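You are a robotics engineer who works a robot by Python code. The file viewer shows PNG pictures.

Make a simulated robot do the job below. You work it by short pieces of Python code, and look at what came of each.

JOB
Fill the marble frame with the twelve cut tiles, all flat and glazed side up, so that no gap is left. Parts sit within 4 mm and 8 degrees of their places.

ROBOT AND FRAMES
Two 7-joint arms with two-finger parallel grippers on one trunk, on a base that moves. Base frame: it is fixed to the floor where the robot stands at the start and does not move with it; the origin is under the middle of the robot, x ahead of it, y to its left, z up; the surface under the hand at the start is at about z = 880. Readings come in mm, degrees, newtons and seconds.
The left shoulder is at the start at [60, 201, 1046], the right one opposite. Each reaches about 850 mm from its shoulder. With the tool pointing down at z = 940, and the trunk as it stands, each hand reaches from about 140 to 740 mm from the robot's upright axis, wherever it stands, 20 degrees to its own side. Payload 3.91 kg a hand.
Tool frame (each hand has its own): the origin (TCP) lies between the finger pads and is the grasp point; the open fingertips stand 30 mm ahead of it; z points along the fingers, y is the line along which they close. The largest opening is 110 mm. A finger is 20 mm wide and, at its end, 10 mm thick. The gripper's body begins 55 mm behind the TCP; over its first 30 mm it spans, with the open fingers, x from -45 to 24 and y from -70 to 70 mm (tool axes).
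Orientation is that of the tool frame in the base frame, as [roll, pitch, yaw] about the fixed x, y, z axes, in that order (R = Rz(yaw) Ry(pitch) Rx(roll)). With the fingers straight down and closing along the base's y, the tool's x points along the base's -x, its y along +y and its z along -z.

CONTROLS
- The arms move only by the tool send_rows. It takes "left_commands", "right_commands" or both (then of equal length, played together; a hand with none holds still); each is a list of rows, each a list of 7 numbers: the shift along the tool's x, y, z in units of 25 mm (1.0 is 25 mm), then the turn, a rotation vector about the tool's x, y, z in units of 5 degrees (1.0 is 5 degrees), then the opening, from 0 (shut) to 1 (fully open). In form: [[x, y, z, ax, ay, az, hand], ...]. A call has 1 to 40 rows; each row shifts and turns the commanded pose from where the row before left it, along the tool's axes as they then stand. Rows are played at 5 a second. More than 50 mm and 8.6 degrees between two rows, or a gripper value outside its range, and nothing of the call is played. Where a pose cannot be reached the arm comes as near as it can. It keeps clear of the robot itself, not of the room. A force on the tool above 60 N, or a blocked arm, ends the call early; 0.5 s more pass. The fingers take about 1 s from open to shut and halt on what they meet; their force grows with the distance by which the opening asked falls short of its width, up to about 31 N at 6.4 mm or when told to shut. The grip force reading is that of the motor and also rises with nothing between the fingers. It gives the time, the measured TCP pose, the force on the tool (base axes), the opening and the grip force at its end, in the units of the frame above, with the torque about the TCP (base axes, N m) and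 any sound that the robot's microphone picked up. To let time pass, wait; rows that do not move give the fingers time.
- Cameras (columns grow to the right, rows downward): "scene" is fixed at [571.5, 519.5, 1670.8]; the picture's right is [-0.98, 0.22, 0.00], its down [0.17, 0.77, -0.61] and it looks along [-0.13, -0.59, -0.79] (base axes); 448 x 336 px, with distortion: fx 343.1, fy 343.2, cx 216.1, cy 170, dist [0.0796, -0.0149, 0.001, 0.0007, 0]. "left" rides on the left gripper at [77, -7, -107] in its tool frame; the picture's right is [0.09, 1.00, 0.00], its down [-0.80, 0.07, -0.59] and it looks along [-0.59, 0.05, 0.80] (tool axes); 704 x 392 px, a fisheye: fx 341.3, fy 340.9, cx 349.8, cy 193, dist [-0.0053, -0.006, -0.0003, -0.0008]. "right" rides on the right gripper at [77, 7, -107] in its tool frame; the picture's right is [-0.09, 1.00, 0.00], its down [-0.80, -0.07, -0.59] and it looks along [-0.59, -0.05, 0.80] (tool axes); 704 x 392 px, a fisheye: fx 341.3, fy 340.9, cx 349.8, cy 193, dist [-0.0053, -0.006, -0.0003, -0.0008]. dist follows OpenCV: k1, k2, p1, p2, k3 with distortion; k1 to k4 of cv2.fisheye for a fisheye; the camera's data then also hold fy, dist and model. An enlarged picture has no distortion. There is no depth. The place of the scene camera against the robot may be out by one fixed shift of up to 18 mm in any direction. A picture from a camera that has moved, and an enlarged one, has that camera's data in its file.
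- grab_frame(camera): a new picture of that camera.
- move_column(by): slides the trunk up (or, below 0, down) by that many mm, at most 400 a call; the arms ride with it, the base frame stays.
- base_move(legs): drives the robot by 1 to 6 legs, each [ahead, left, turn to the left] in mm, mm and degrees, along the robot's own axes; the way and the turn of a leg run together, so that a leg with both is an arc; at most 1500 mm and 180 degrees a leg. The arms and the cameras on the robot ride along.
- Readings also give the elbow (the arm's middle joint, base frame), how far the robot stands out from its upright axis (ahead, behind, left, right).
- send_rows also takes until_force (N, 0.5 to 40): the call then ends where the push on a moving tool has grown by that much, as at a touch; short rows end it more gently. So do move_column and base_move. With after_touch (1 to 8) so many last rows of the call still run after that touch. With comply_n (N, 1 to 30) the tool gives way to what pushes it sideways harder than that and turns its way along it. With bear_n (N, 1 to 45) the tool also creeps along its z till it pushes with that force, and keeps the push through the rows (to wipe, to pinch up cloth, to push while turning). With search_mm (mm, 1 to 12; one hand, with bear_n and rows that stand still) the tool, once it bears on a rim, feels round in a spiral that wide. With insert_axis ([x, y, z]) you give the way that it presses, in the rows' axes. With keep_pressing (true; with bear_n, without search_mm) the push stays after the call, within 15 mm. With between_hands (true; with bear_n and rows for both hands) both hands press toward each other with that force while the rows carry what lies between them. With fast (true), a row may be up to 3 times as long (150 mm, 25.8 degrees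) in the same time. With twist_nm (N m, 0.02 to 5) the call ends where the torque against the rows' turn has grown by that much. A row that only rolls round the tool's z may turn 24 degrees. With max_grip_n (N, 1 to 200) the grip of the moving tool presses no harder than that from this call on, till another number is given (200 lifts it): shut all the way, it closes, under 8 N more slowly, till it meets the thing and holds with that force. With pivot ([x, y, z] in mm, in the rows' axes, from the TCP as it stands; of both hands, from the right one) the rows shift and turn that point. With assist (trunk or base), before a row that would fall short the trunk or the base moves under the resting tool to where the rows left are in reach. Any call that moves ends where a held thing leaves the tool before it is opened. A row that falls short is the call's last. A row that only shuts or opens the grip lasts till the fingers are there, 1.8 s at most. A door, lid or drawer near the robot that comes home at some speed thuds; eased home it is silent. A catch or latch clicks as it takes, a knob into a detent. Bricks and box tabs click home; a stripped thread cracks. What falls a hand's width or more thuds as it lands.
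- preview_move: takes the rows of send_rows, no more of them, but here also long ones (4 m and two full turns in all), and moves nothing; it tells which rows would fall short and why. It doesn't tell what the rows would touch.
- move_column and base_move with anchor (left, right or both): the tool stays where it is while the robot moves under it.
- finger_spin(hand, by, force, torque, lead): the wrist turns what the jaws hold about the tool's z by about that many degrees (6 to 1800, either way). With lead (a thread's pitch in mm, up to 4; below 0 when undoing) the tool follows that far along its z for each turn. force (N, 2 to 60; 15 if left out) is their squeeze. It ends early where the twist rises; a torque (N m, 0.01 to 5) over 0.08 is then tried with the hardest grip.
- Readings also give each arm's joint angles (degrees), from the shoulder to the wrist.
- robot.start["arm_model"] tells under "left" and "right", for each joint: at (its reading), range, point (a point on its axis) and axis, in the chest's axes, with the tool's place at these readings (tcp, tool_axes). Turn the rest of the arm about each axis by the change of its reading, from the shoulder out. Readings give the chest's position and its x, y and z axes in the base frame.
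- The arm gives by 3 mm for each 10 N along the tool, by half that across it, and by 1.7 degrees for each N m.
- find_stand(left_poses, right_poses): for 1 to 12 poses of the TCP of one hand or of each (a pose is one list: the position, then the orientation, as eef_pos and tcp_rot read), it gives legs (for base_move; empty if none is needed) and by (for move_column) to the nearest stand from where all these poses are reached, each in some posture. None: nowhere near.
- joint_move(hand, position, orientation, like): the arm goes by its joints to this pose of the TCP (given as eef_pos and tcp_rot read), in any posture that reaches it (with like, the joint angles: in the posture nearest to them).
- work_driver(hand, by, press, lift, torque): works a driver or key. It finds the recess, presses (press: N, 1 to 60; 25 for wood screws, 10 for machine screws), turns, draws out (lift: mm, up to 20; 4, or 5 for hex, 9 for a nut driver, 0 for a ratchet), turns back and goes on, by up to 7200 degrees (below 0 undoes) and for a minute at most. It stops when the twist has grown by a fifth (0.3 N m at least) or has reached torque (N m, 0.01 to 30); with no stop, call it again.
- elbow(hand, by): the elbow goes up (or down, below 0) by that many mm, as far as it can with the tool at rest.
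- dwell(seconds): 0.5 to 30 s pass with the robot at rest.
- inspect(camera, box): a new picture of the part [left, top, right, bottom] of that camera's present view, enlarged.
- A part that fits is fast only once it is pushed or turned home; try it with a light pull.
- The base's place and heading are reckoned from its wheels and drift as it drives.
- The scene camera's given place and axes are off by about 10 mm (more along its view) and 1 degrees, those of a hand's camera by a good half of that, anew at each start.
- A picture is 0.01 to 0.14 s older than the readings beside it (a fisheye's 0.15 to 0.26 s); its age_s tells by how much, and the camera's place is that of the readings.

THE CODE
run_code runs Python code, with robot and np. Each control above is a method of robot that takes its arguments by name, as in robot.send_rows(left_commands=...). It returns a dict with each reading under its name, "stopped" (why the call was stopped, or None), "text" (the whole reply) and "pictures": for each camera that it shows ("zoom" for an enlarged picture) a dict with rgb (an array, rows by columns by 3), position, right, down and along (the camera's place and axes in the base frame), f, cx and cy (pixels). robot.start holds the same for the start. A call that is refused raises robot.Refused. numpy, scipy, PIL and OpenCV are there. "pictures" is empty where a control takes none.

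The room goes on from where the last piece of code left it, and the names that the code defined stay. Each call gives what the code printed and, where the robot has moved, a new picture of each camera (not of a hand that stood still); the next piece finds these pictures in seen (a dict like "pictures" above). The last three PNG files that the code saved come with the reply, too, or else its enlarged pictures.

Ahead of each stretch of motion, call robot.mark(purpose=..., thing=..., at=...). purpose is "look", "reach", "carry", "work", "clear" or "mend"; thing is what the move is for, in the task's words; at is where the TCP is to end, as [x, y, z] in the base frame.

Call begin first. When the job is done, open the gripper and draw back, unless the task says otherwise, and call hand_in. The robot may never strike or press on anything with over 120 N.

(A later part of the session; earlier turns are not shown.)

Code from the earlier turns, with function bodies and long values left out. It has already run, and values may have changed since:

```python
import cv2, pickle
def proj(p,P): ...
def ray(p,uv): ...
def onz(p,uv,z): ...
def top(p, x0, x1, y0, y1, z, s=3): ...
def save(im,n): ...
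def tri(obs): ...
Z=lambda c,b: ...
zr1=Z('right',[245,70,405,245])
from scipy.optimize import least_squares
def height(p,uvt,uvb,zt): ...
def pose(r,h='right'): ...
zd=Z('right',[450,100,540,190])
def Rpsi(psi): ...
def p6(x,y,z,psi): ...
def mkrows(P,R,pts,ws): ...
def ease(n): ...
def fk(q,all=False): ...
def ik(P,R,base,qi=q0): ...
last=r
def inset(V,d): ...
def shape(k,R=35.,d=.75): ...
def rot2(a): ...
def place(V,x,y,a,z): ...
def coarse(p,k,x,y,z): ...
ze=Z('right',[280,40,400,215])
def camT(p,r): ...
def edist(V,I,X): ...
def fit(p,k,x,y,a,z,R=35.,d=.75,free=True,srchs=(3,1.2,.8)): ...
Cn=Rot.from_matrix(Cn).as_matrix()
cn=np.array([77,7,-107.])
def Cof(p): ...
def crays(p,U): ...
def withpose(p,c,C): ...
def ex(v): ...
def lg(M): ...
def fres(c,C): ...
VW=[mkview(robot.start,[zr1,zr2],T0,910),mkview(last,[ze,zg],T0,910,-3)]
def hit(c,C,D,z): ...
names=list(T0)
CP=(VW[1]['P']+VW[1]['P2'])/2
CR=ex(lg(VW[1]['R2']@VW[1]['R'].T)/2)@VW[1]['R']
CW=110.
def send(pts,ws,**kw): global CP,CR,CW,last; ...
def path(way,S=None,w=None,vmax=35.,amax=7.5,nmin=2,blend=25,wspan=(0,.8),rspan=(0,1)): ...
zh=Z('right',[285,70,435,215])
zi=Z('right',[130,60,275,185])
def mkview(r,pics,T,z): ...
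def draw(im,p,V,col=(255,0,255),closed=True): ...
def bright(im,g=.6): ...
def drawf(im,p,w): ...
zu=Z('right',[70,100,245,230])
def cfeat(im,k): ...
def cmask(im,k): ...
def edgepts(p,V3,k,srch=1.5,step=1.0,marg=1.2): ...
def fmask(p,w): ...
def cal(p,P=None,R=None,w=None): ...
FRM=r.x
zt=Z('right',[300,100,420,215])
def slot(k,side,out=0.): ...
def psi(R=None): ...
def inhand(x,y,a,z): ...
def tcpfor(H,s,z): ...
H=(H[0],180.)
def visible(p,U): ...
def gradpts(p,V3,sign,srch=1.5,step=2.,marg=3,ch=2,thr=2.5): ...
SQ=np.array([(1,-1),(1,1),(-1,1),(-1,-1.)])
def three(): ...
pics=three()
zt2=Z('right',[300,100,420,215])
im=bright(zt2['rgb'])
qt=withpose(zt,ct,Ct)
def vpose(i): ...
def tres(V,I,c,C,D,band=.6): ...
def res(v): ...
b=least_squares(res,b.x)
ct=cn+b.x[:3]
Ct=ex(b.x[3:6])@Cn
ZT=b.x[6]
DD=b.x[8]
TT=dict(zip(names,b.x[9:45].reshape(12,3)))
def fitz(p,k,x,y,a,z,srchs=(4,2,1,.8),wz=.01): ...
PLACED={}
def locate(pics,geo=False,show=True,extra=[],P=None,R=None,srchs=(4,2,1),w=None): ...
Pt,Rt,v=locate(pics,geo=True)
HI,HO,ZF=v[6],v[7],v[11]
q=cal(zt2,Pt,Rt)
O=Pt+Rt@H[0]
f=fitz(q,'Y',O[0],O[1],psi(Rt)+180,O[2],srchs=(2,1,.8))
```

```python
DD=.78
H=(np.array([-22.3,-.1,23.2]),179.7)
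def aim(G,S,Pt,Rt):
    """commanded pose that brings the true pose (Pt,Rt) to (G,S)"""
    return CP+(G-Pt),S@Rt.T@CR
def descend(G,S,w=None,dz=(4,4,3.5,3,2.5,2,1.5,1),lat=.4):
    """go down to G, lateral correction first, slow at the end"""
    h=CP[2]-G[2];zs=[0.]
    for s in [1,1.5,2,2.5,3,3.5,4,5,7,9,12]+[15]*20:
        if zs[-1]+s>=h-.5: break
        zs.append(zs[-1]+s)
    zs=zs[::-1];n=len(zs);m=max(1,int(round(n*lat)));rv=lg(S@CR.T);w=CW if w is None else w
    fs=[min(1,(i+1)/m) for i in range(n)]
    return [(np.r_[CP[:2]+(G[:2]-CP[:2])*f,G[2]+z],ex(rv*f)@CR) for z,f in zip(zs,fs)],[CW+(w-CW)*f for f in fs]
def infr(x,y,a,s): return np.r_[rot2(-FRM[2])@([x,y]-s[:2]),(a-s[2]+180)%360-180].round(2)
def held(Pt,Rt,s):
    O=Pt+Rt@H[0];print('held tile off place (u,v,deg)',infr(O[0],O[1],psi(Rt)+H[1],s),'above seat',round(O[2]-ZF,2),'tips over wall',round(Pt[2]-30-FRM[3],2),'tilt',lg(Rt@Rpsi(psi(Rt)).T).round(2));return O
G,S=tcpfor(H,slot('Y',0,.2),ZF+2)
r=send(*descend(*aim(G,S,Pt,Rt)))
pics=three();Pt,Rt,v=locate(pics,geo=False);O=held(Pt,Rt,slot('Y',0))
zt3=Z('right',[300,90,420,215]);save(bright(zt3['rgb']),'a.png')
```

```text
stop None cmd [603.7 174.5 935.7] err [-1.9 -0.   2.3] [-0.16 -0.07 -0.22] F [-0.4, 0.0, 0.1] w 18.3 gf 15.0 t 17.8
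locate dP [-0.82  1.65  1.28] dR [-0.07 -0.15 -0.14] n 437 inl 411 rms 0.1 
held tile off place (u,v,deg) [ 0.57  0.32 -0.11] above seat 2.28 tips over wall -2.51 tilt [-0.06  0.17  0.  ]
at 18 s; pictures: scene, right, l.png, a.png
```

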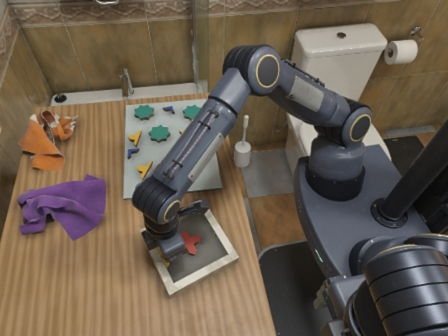

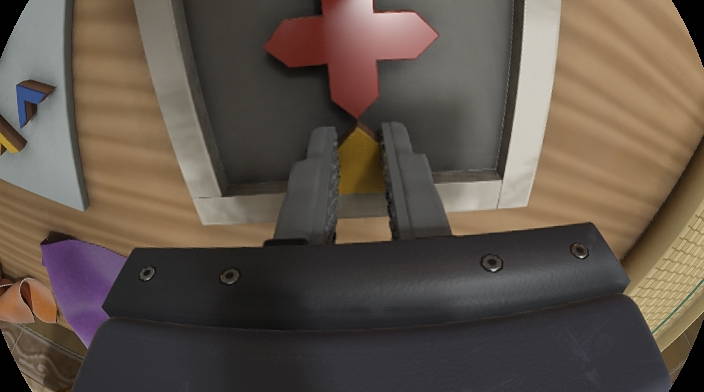

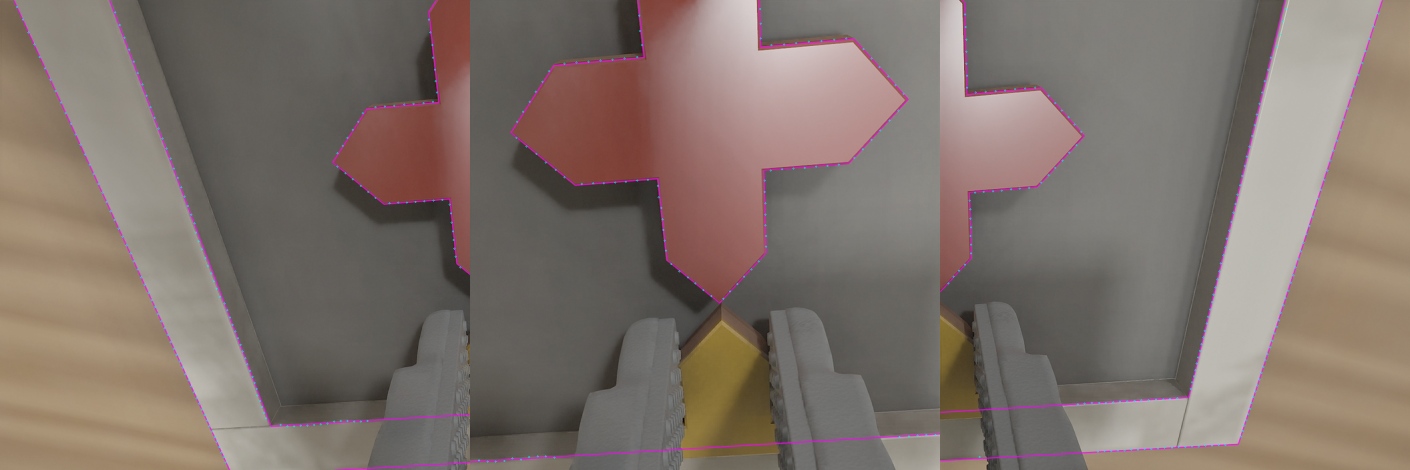

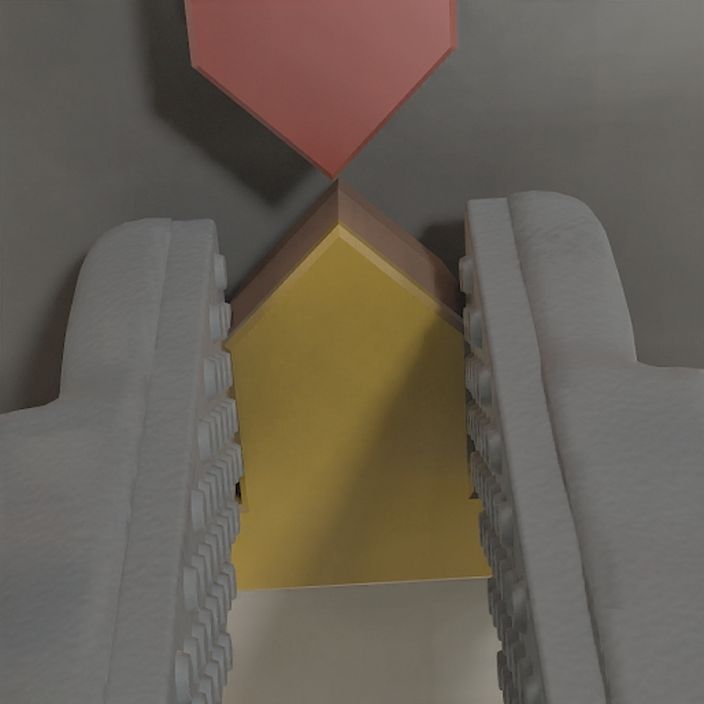

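```python
G,S=tcpfor(H,slot('Y',0,.5),ZF-.5);G,S=aim(G,S,Pt,Rt)
r=send(*path([G],S,nmin=3))
pics=three();Pt,Rt,v=locate(pics,show=False);O=held(Pt,Rt,slot('Y',0));print(last['right_torque'])
zt3=Z('right',[300,90,420,215]);save(bright(zt3['rgb']),'a.png')
```

```text
stop None cmd [603.7 174.1 932.9] err [-0.8  1.1  3.4] [-0.   -0.26  0.18] F [-1.9, 0.0, 5.1] w 18.3 gf 14.4 t 18.7
locate dP [-1.18  1.98  2.02] dR [-0.35  0.09 -0.66] n 442 inl 404 rms 0.1 
held tile off place (u,v,deg) [ 0.2   0.33 -0.12] above seat 0.21 tips over wall -4.61 tilt [-0.13  0.05  0.  ]
[-0.04, -0.01, -0.02]
at 19 s; pictures: scene, a.png
```

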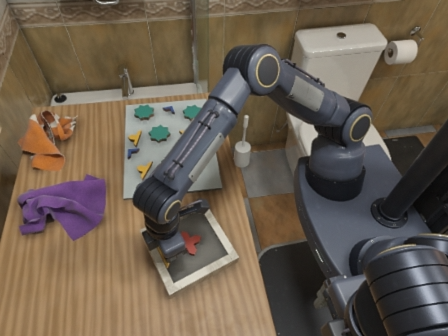

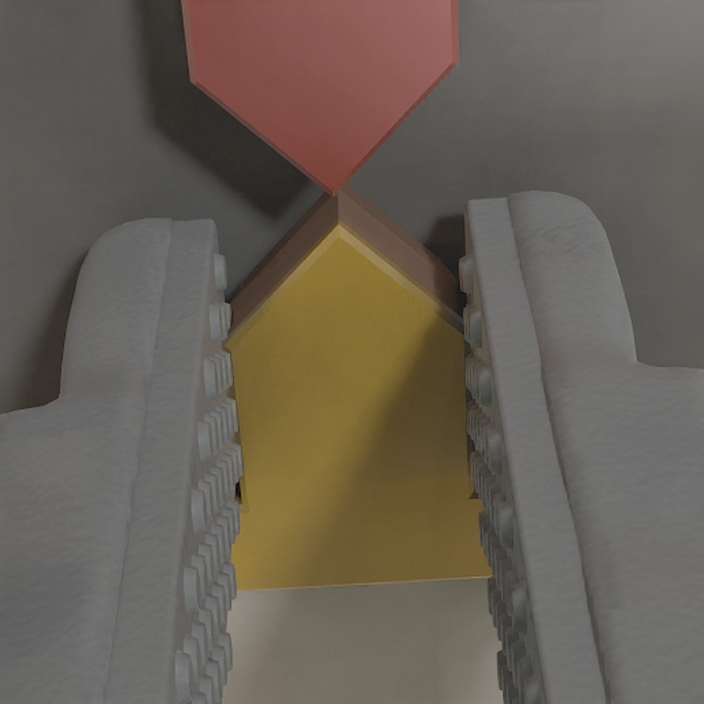

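```python
def rise(h=(1.5,3,4.5)):
    P=CP.copy();pts=[]
    for s in h: P=P+[0,0,s];pts.append((P,CR))
    return pts,[CW]*len(pts)
def chain(*fs):
    """run the row makers one after another, as one list"""
    global CP,CR,CW
    sv=(CP,CR,CW);pts=[];ws=[]
    try:
        for f in fs:
            p,w=f();pts+=p;ws+=list(w);CP,CR,CW=pts[-1][0],pts[-1][1],ws[-1]
    finally: CP,CR,CW=sv
    return pts,ws
def travel(G,S,w=None,zt=975,**kw):
    return chain(rise,lambda:path([np.r_[CP[:2],zt],np.r_[G[:2],zt],G],S,w,rspan=(.04,.96),wspan=(.08,.7),blend=40,**kw))
def locmat(pics,show=True):
    P=CP;R=pose(last)[1];v=np.r_[-1,0,1.5,0,0,0]
    for sr in (4,2,1):
        obs=[]
        for p in pics:
            q=cal(p,P+v[:3],ex(v[3:])@R)
            for n,t in TT.items():
                V=place(shape(n[0],35,DD),*t,ZT);uv=proj(q,V)
                if not ((uv>0)&(uv<704)).all(1).any(): continue
                I,U=edgepts(q,V,n[0],sr,step=1.5)
                if len(I): ok=visible(q,U);I,U=I[ok],U[ok]
                if len(I)>8: obs.append((V,I,crays(p,U),p,U,n))
        def f(v):
            Rr=ex(v[3:])@R;c=P+v[:3]+Rr@ct;o=[tres(V,I,c,Rr@Ct,D) for V,I,D,_,_,_ in obs]
            return np.concatenate([e*(160/L)**1 for e,L in o]+[v[:3]*.02,v[3:]*(1.5 if sr<3 else 5)])
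        def rho(z):
            o=np.array([2*((1+z)**.5-1),(1+z)**-.5,-.5*(1+z)**-1.5]);o[0,-6:]=z[-6:];o[1,-6:]=1;o[2,-6:]=0;return o
        r=least_squares(f,v,loss=rho,f_scale=.15);v=r.x
    e=r.fun[:-6];print('locmat dP',v[:3].round(2),'dR',v[3:].round(2),'n',len(e),'inl',(abs(e)<.4).sum(),'rms',e[abs(e)<.4].std().round(2),sorted({o[5] for o in obs}))
    return P+v[:3],ex(v[3:])@R
def showfit(q,k,f,name='a.png'):
    im=bright(q['rgb']);drawf(im,q,q['w']);draw(im,q,place(shape(k,35,DD),*f[0]))
    for u in f[3]: cv2.circle(im,tuple(u.round().astype(int).tolist()),1,(0,255,255))
    save(im,name)
def wide(): return [Z('right',bx) for bx in ([70,0,300,240],[260,20,460,230],[410,0,640,230])]
def looktile(n):
    pics=wide();Pt,Rt=locmat(pics);q=cal(pics[1],Pt,Rt)
    f=fitz(q,n[0],*TT[n],ZT,wz=100);f2=fitz(q,n[0],*f[0],srchs=(1,1))
    print(n,f[0].round(2),'was',TT[n].round(2),'rms',round(f[1],2),len(f[2]),'free z',f2[0][3].round(2));showfit(q,n[0],f)
    return Pt,Rt,f[0][:3]
robot.mark(purpose='clear',thing='yellow edge tile',at=list(CP+[0,0,30]))
r=send([(CP,CR)],[28])
pics=three();Pt,Rt,v=locate(pics,show=False);q=cal(pics[1],Pt,Rt)
f=fitz(q,'Y',*slot('Y',0),ZF,wz=100);print(infr(*f[0][:3],slot('Y',0)),f[1]);showfit(q,'Y',f,'b.png')
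PLACED['Y1']=('Y',0);del TT['Y1']
x,y,a=TT['Y4'];G=np.r_[[x,y]+rot2(a)@[24,0],ZT+42]
robot.mark(purpose='reach',thing='second yellow edge tile',at=[G[0],G[1],ZT+23])
r=send(*travel(G+[1,0,-1],Rpsi(a),32))
Pt,Rt,t=looktile('Y4')
```

```text
stop None cmd [603.7 174.1 932.9] err [-0.3  0.7  3.2] [ 0.07 -0.14  0.18] F [0.2, 0.0, -0.6] w 28.3 gf 0.1 t 20.4
locate dP [-0.31  1.15  2.3 ] dR [-0.02 -0.04 -0.14] n 414 inl 389 rms 0.09 
[ 0.84 -0.56  0.45] 0.11565104693696013
stop None cmd [ 666.1 -220.9  942.9] err [-1.1  0.5  2.4] [ 0.06 -0.13  0.17] F [0.8, 0.1, 0.0] w 31.4 gf 0.1 t 26.0
locmat dP [-1.94 -0.11  1.17] dR [-0.05  0.05 -0.09] n 554 inl 541 rms 0.11 ['B2', 'B4', 'S3', 'S4', 'Y3', 'Y4']
Y4 [ 642.52 -213.08  340.81  901.93] was [ 642.41 -213.09  340.93] rms 0.11 154 free z 901.17
at 26 s; pictures: scene, right, b.png, a.png
```

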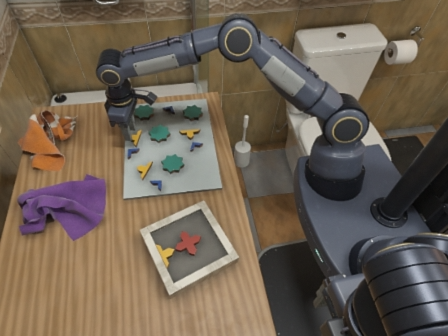

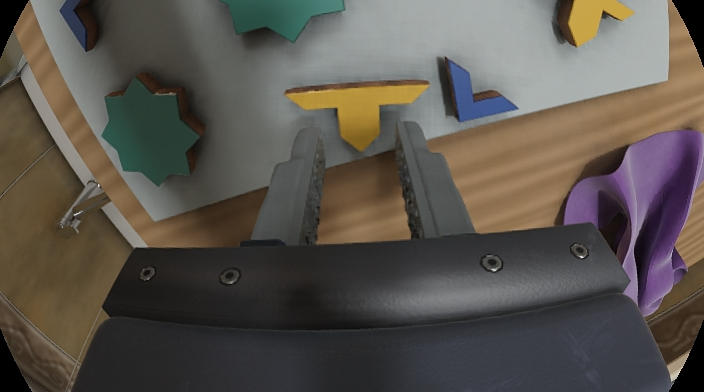

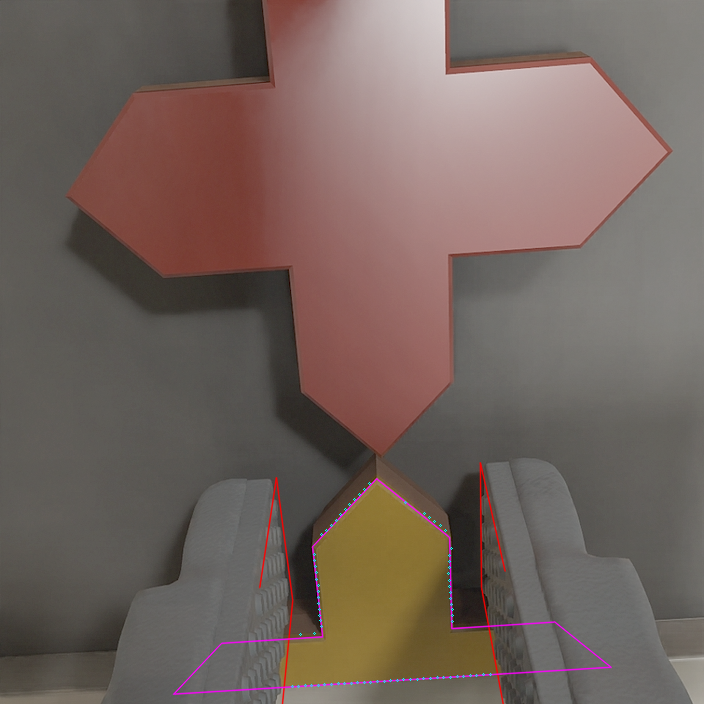

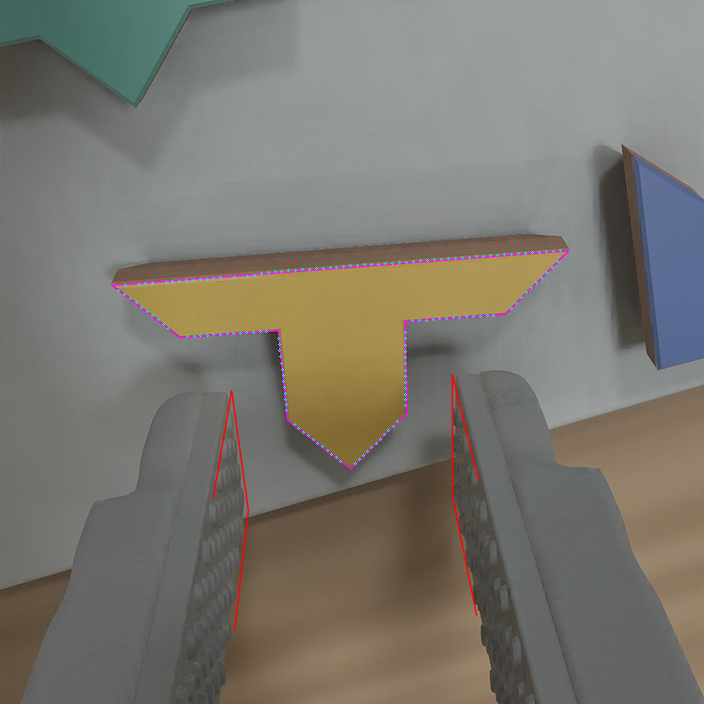

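```python
def grab(n,G,S,Pt,Rt,t,force=14,box=[270,60,450,225]):
    """descend, check, close; returns pose in hand"""
    k=n[0]
    send(*descend(*aim(G,S,Pt,Rt)))
    pics=wide();Pt,Rt=locmat(pics);q=cal(pics[1],Pt,Rt);f=fitz(q,k,*t,ZT,wz=100)
    print('before closing',(f[0][:3]-t).round(2),'hand err (tool axes)',(Rt.T@(Pt-G)).round(2))
    if np.abs(f[0][:2]-t[:2]).max()>1.5 or np.abs(Pt-G).max()>1.5: showfit(q,k,f);raise RuntimeError('off')
    return shut(n,t,force,box)
def shut(n,t,force=14,box=[270,60,450,225]):
    k=n[0]
    send([(CP,CR)],[0],max_grip_n=force);TT.pop(n,None)
    pics=wide();Pt,Rt=locmat(pics);z=Z('right',box);q=cal(z,Pt,Rt);f=fitz(q,k,*t,ZT,wz=100);showfit(q,k,f,'g.png')
    Hh=(Rt.T@(f[0][[0,1,3]]-Pt),(f[0][2]-psi(Rt)+180)%360-180);print('in hand',Hh[0].round(2),round(Hh[1],2),'rms',round(f[1],2),len(f[2]))
    return Hh
def reheld(k,Pt,Rt,box=[270,60,450,225]):
    z=Z('right',box);q=cal(z,Pt,Rt);O=Pt+Rt@H[0]
    f=fitz(q,k,O[0],O[1],psi(Rt)+H[1],O[2],srchs=(2,1,.8),wz=100);f2=fitz(q,k,*f[0],srchs=(1,1));showfit(q,k,f,'h.png')
    Hh=(Rt.T@(f[0][[0,1,3]]-Pt),(f[0][2]-psi(Rt)+180)%360-180);print('in hand now',Hh[0].round(2),round(Hh[1],2),'rms',round(f[1],2),len(f[2]),'free dz',round(f2[0][3]-O[2],2))
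    return Hh
G=np.r_[t[:2]+rot2(t[2])@[23.5,0],ZT+23]
H=grab('Y4',G,Rpsi(t[2]),Pt,Rt,t)
G,S=tcpfor(H,slot('Y',180),ZF)
robot.mark(purpose='carry',thing='second yellow edge tile',at=list(G))
r=send(*travel(G+[1,-1,17],S))
pics=three();Pt,Rt,v=locate(pics,geo=True);H2=reheld('Y',Pt,Rt);O=held(Pt,Rt,slot('Y',180))
```

```text
stop None cmd [ 666.7 -220.7  923.8] err [-2.3 -1.5  1.8] [ 0.2  -0.15 -0.04] F [0.0, 0.0, -0.2] w 31.4 gf 0.0 t 27.9
locmat dP [-2.04 -0.02  2.2 ] dR [-0.17  0.07 -0.19] n 523 inl 512 rms 0.13 ['B2', 'B4', 'S3', 'S4', 'Y3', 'Y4']
before closing [-0.01 -0.01 -0.01] hand err (tool axes) [ 0.13  0.06 -1.04]
stop None cmd [ 666.7 -220.7  923.8] err [-1.8 -0.7  1.6] [ 0.26  0.04 -0.14] F [1.0, 0.0, 0.0] w 18.4 gf 12.0 t 29.1
locmat dP [-1.44 -0.08  1.42] dR [-0.18  0.21 -0.07] n 377 inl 376 rms 0.11 ['B2', 'B4', 'S3', 'S4', 'Y3']
in hand [23.67 -0.2  23.4 ] 0.3 rms 0.05 128
stop None cmd [513.  148.6 951.8] err [-0.5 -0.7  0.9] [ 0.05 -0.19 -0.27] F [1.2, -0.1, 0.2] w 18.4 gf 12.0 t 35.1
locate dP [ 0.21  1.35 -0.4 ] dR [-0.17 -0.13 -0.17] n 431 inl 428 rms 0.05 [ 69.56  87.67   0.1    0.14   0.48 912.24   0.82]
in hand now [23.75 -0.14 23.4 ] 0.11 rms 0.08 107 free dz -0.85
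held tile off place (u,v,deg) [ 1.38  0.1  -0.43] above seat 16.48 tips over wall 11.94 tilt [-0.12 -0.32 -0.  ]
at 35 s; pictures: scene, right, g.png, l.png, h.png
```

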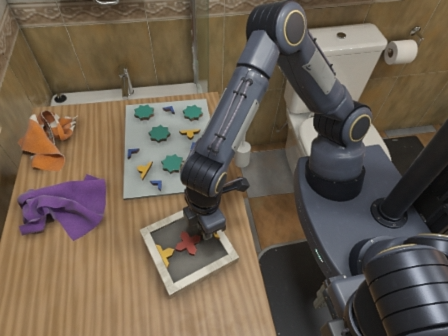

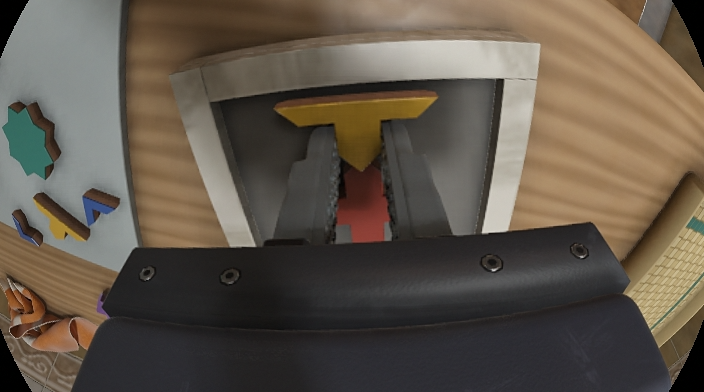

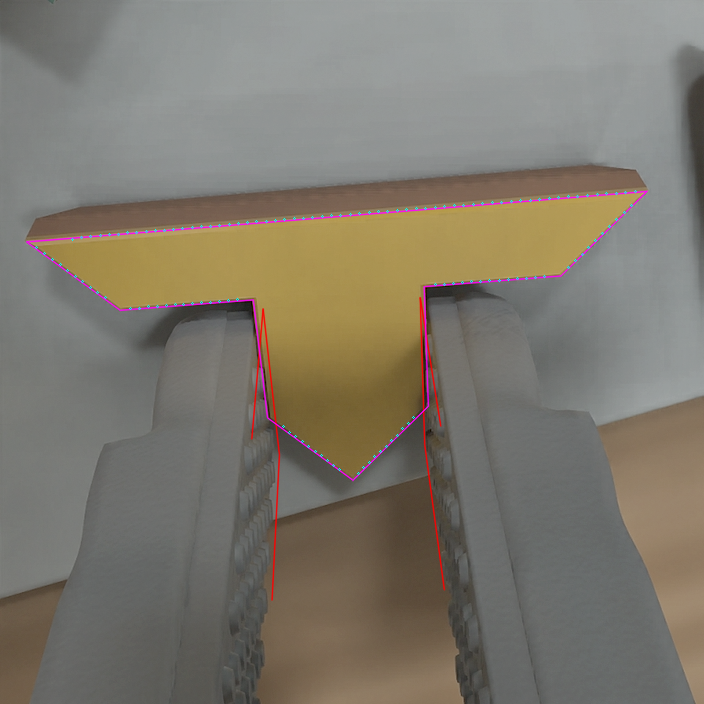

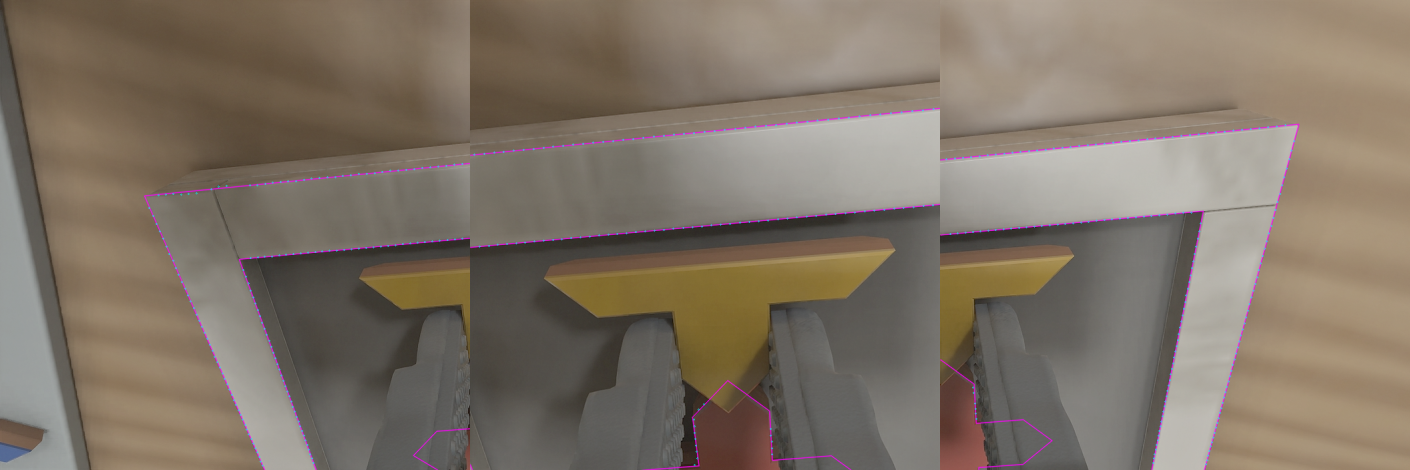

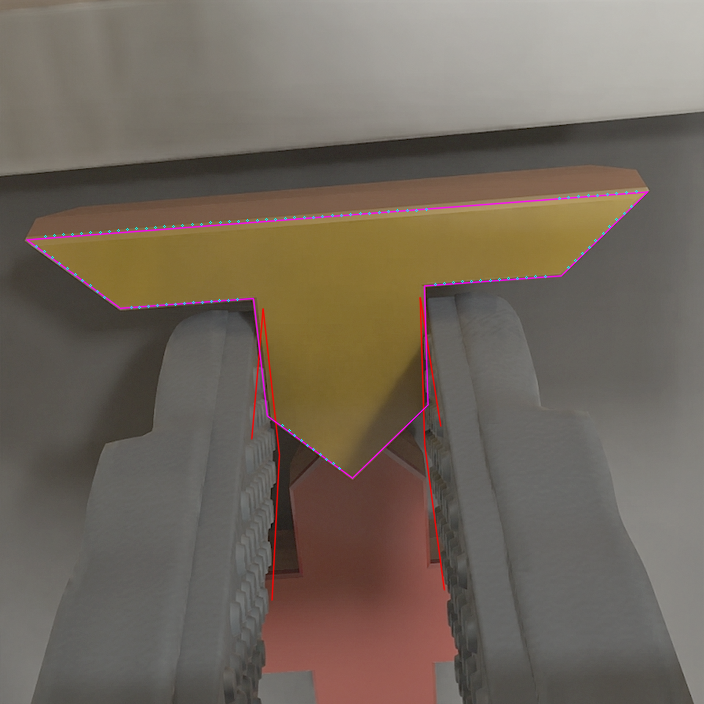

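```python
def three(): return [Z('right',bx) for bx in ([100,0,320,240],[260,0,460,230],[390,0,610,230])]
def lower(k,side,out,dz,Pt,Rt,show=True,off=(0,0,0)):
    s=slot(k,side,out);s[:2]+=rot2(FRM[2])@off[:2];s[2]+=off[2]
    G,S=tcpfor(H,s,ZF+dz)
    send(*descend(*aim(G,S,Pt,Rt)))
    Pt,Rt,v=locate(three(),show=show);held(Pt,Rt,slot(k,side));return Pt,Rt
Pt,Rt,v=locate(pics,show=False);O=held(Pt,Rt,slot('Y',180))
Pt,Rt=lower('Y',180,.3,.5,Pt,Rt)
```

```text
locate dP [-0.64  1.12  0.71] dR [-0.16 -0.12 -0.17] n 431 inl 427 rms 0.06 
held tile off place (u,v,deg) [ 0.49  0.11 -0.43] above seat 17.6 tips over wall 13.05 tilt [-0.11 -0.31 -0.  ]
stop None cmd [512.4 148.4 934.6] err [-0.4 -1.6  2.3] [-0.03  0.13 -0.2 ] F [0.3, -0.3, 0.8] w 18.4 gf 12.2 t 36.9
locate dP [-0.22  1.05  0.84] dR [-0.16 -0.15 -0.16] n 388 inl 383 rms 0.07 
held tile off place (u,v,deg) [-0.03 -0.21  0.07] above seat 0.75 tips over wall -4.03 tilt [-0.07  0.29 -0.  ]
at 37 s; pictures: scene, right, l.png
```

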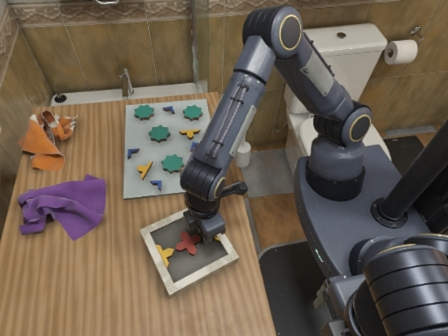

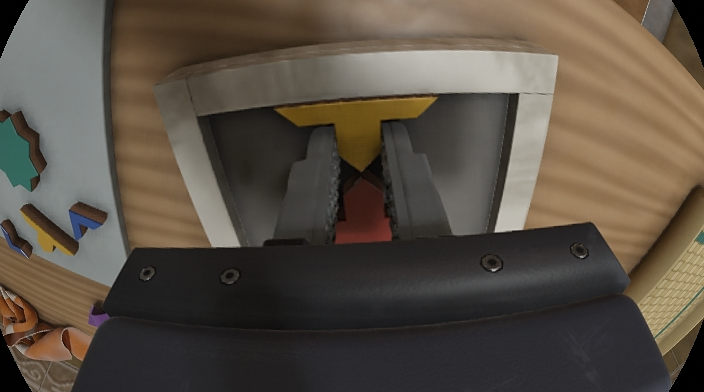

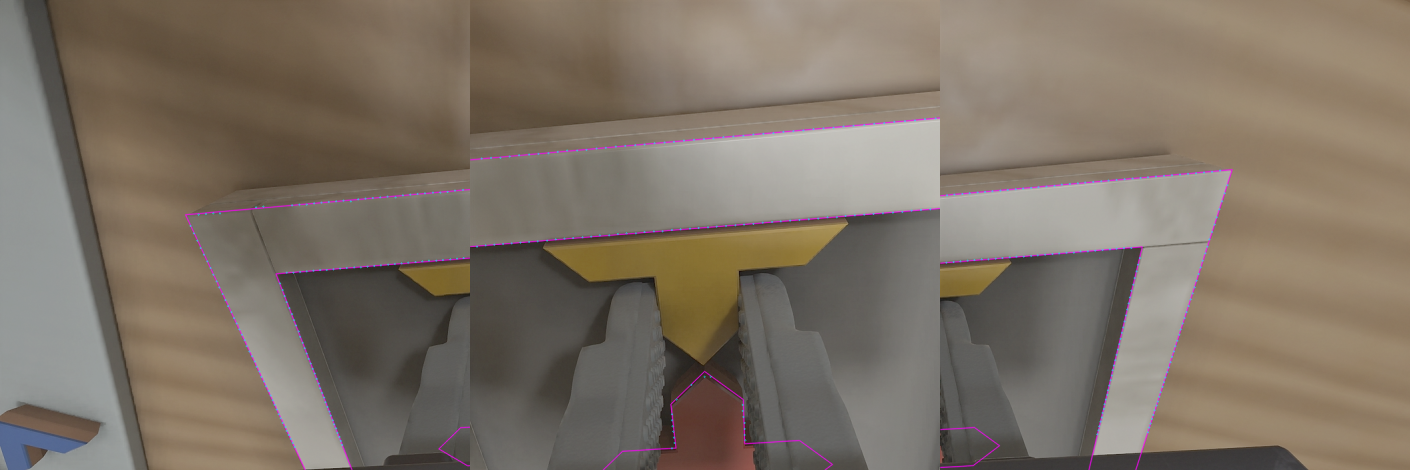

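```python
def release(n,side,w,thing,d=(0,0,0)):
    k=n[0];robot.mark(purpose='clear',thing=thing,at=list(CP+[0,0,30]))
    G=CP+np.r_[rot2(FRM[2])@d[:2],d[2]]
    if np.any(d): send([(G,CR),(G,CR)],[0,w])
    else: send([(G,CR)],[w])
    pics=three();Pt,Rt,v=locate(pics,show=False);q=cal(pics[1],Pt,Rt)
    f=fitz(q,k,*slot(k,side),ZF,wz=100);f2=fitz(q,k,*f[0],srchs=(1,1));e=infr(*f[0][:3],slot(k,side))
    print('released',n,e,'rms',round(f[1],2),len(f[2]),'free dz',round(f2[0][3]-ZF,2));showfit(q,k,f,'r.png')
    PLACED[n]=(k,side);return e,Pt,Rt
def gpose(n,t,loc,dpsi,dz): return np.r_[t[:2]+rot2(t[2])@loc,ZT+dz],Rpsi(t[2]+dpsi)
def reach(n,loc,dpsi,dz,w,thing,hov=41):
    G,S=gpose(n,TT[n],loc,dpsi,dz);robot.mark(purpose='reach',thing=thing,at=list(G))
    send(*travel(np.r_[G[:2]+[1.2,0],ZT+hov-1],S,w));return looktile(n)
def carry(k,side,thing,hov=17,off=0):
    s=slot(k,side);s[2]+=off
    G,S=tcpfor(H,s,ZF);robot.mark(purpose='carry',thing=thing,at=list(G))
    send(*travel(G+[.8,-1.1,hov-.8],S))
    Pt,Rt,v=locate(three());H2=reheld(k,Pt,Rt);held(Pt,Rt,s);return Pt,Rt,H2
e,Pt,Rt=release('Y4',180,28,'second yellow edge tile',(-.3,.1,-.3))
assert np.abs(e[:2]).max()<1
Pt,Rt,t=reach('Y2',[23.5,0],0,23,31,'third yellow edge tile')
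```

```text
stop None cmd [512.1 148.4 934.3] err [-0.5 -1.4  1.7] [-0.15  0.2  -0.2 ] F [-0.9, 0.1, -0.3] w 28.5 gf 0.0 t 38.2
locate dP [0.41 0.59 0.25] dR [-0.06 -0.1  -0.15] n 401 inl 382 rms 0.06 
released Y4 [ 0.48 -0.61 -0.14] rms 0.11 144 free dz 0.12
stop None cmd [ 490.6 -190.7  941.9] err [-0.6 -0.   3.2] [0.22 0.18 0.17] F [0.3, 0.5, -0.6] w 31.3 gf 0.1 t 43.6
locmat dP [-1.02 -0.48  1.46] dR [ 0.11 -0.21 -0.56] n 383 inl 375 rms 0.11 ['B1', 'B4', 'S1', 'S3', 'S4', 'Y2']
Y2 [ 486.99 -214.05   84.7   901.93] was [ 487.33 -214.08   84.93] rms 0.09 142 free z 900.89
at 44 s; pictures: scene, right, r.png, a.png
```

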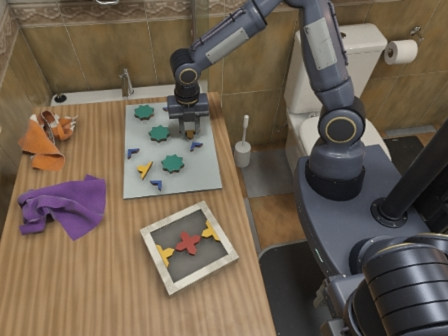

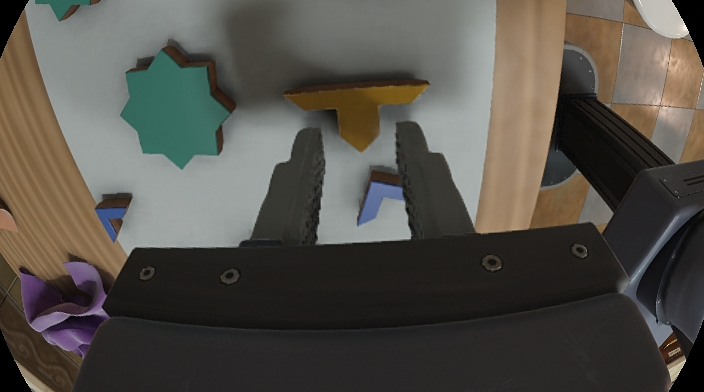

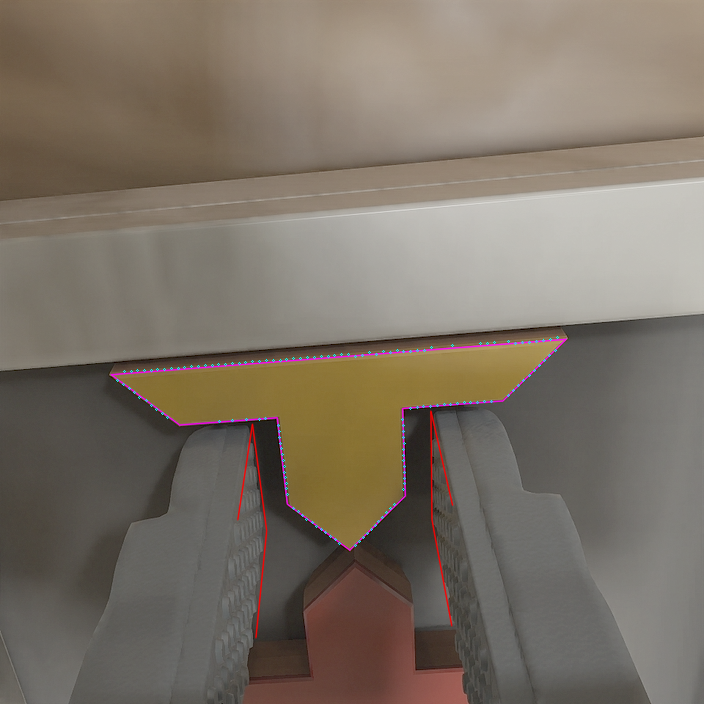

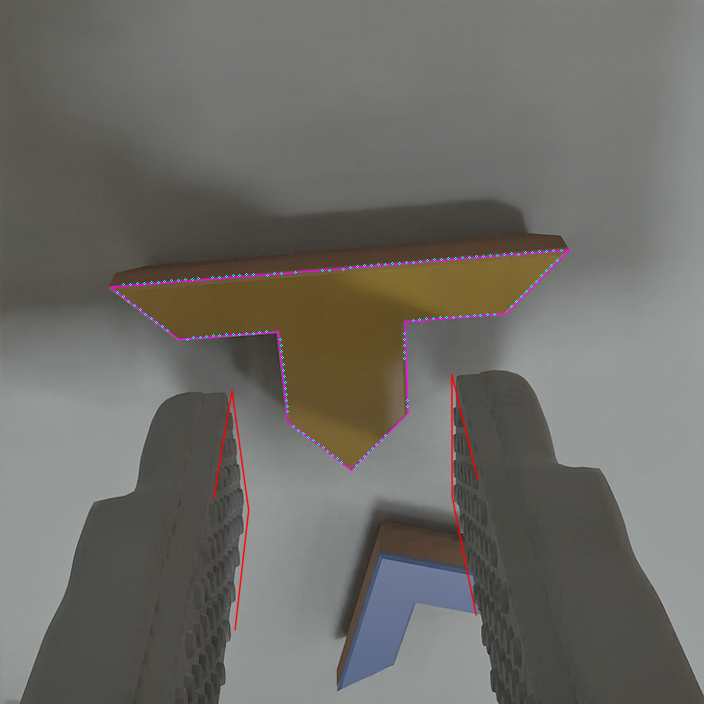

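```python
for i in range(2):
    last=robot.dwell(seconds=.5);print(last['clock']);Pt,Rt=locmat(wide());print(lg(Rt@CR.T).round(2))
```

```text
44.1
locmat dP [-1.07 -0.12  1.46] dR [ 0.09 -0.26 -0.08] n 380 inl 367 rms 0.1 ['B1', 'B4', 'S1', 'S3', 'S4', 'Y2']
[0.32 0.02 0.09]
44.6
locmat dP [-1.16 -0.25  1.79] dR [ 0.1  -0.26 -0.08] n 378 inl 366 rms 0.11 ['B1', 'B4', 'S1', 'S3', 'S4', 'Y2']
[0.33 0.02 0.09]
at 45 s; pictures: scene, 125_zoom.png, 126_zoom.png, 127_zoom.png
```

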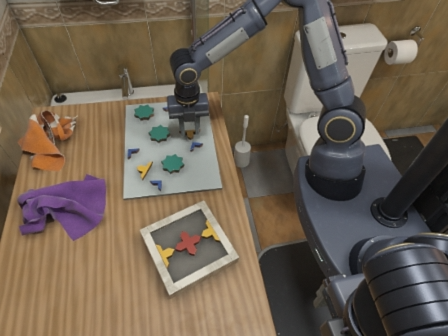

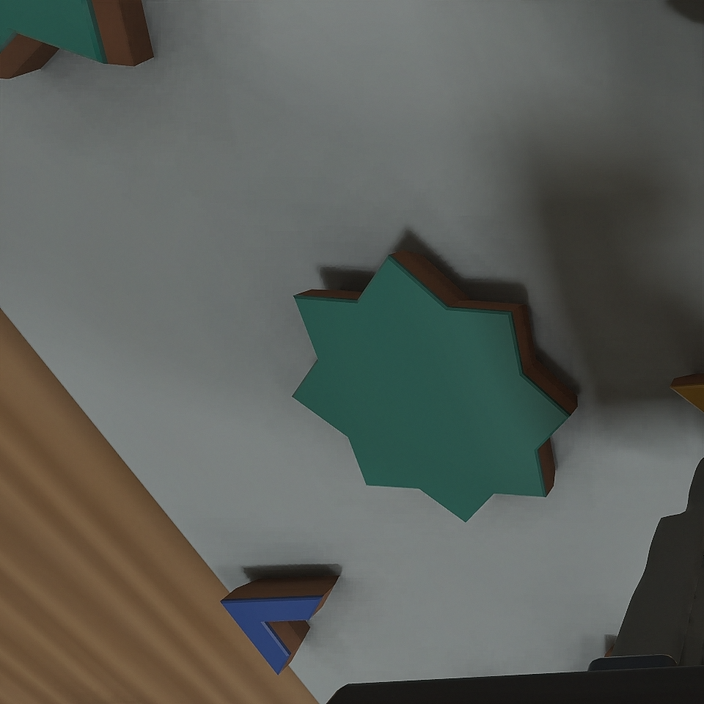

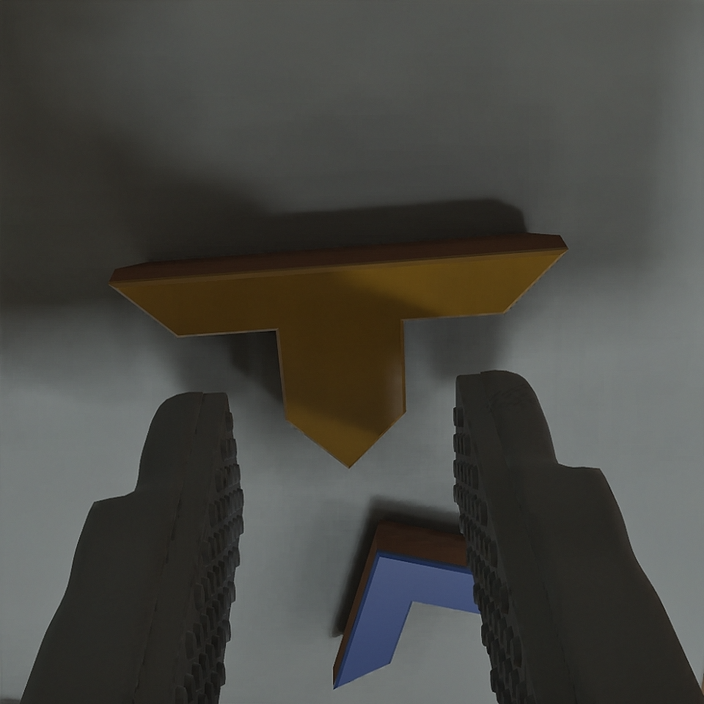

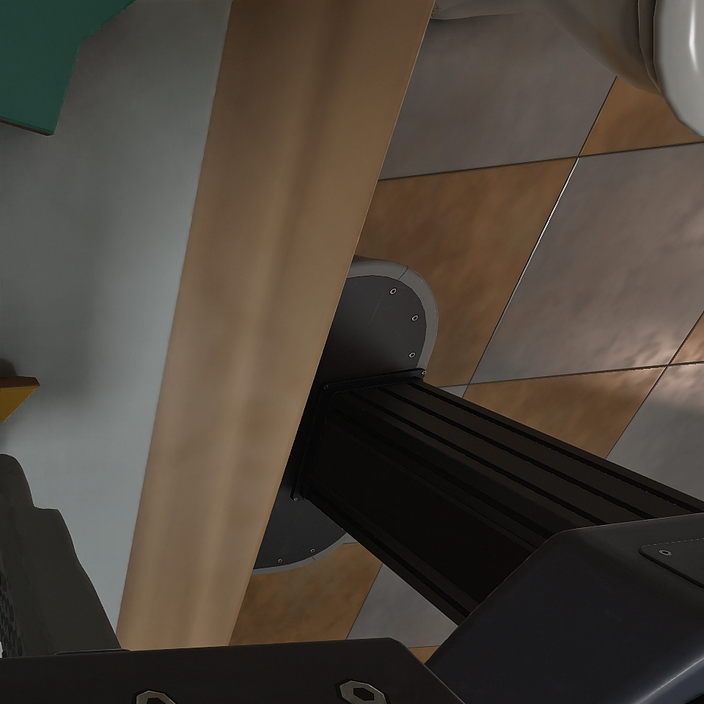

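```python
_descend=descend
def descend(G,S,w=None,**kw):
    p,ws=_descend(G,S,w,**kw);return p+[p[-1]]*2,ws+[ws[-1]]*2
H=grab('Y2',*gpose('Y2',t,[23.5,0],0,23),Pt,Rt,t)
Pt,Rt,H2=carry('Y',-90,'third yellow edge tile')
```

```text
stop None cmd [ 490.3 -190.4  923.1] err [-0.4  0.1  1.7] [-0.19 -0.13 -0.11] F [0.3, -0.2, 0.7] w 31.3 gf 0.2 t 46.6
locmat dP [-1.54  0.39  0.97] dR [ 0.24 -0.14  0.06] n 339 inl 320 rms 0.13 ['B1', 'B4', 'S1', 'S3', 'Y2']
before closing [ 0.08  0.02 -0.13] hand err (tool axes) [-0.6   0.44  0.81]
stop None cmd [ 490.3 -190.4  923.1] err [-0.6  0.2  1.8] [ 0.03  0.05 -0.11] F [0.6, 0.0, -0.5] w 18.4 gf 11.7 t 47.8
locmat dP [-1.85  0.64  0.91] dR [ 0.01 -0.17  0.01] n 201 inl 201 rms 0.08 ['B1', 'B4', 'S1', 'S3']
in hand [24.06 -0.08 22.24] -0.0 rms 0.1 109
stop None cmd [570.1 117.1 949.9] err [-1.4 -0.6  2.2] [-0.   -0.   -0.07] F [-0.6, 1.0, -0.7] w 18.4 gf 12.4 t 53.0
locate dP [-1.01  1.63  0.33] dR [-0.1  -0.01 -0.08] n 415 inl 339 rms 0.12 
in hand now [24.11 -0.1  22.24] -0.1 rms 0.09 118 free dz 0.39
held tile off place (u,v,deg) [-0.12  0.53 -0.15] above seat 16.57 tips over wall 10.71 tilt [-0.1  -0.01 -0.  ]
at 53 s; pictures: scene, right, g.png, l.png, h.png
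```

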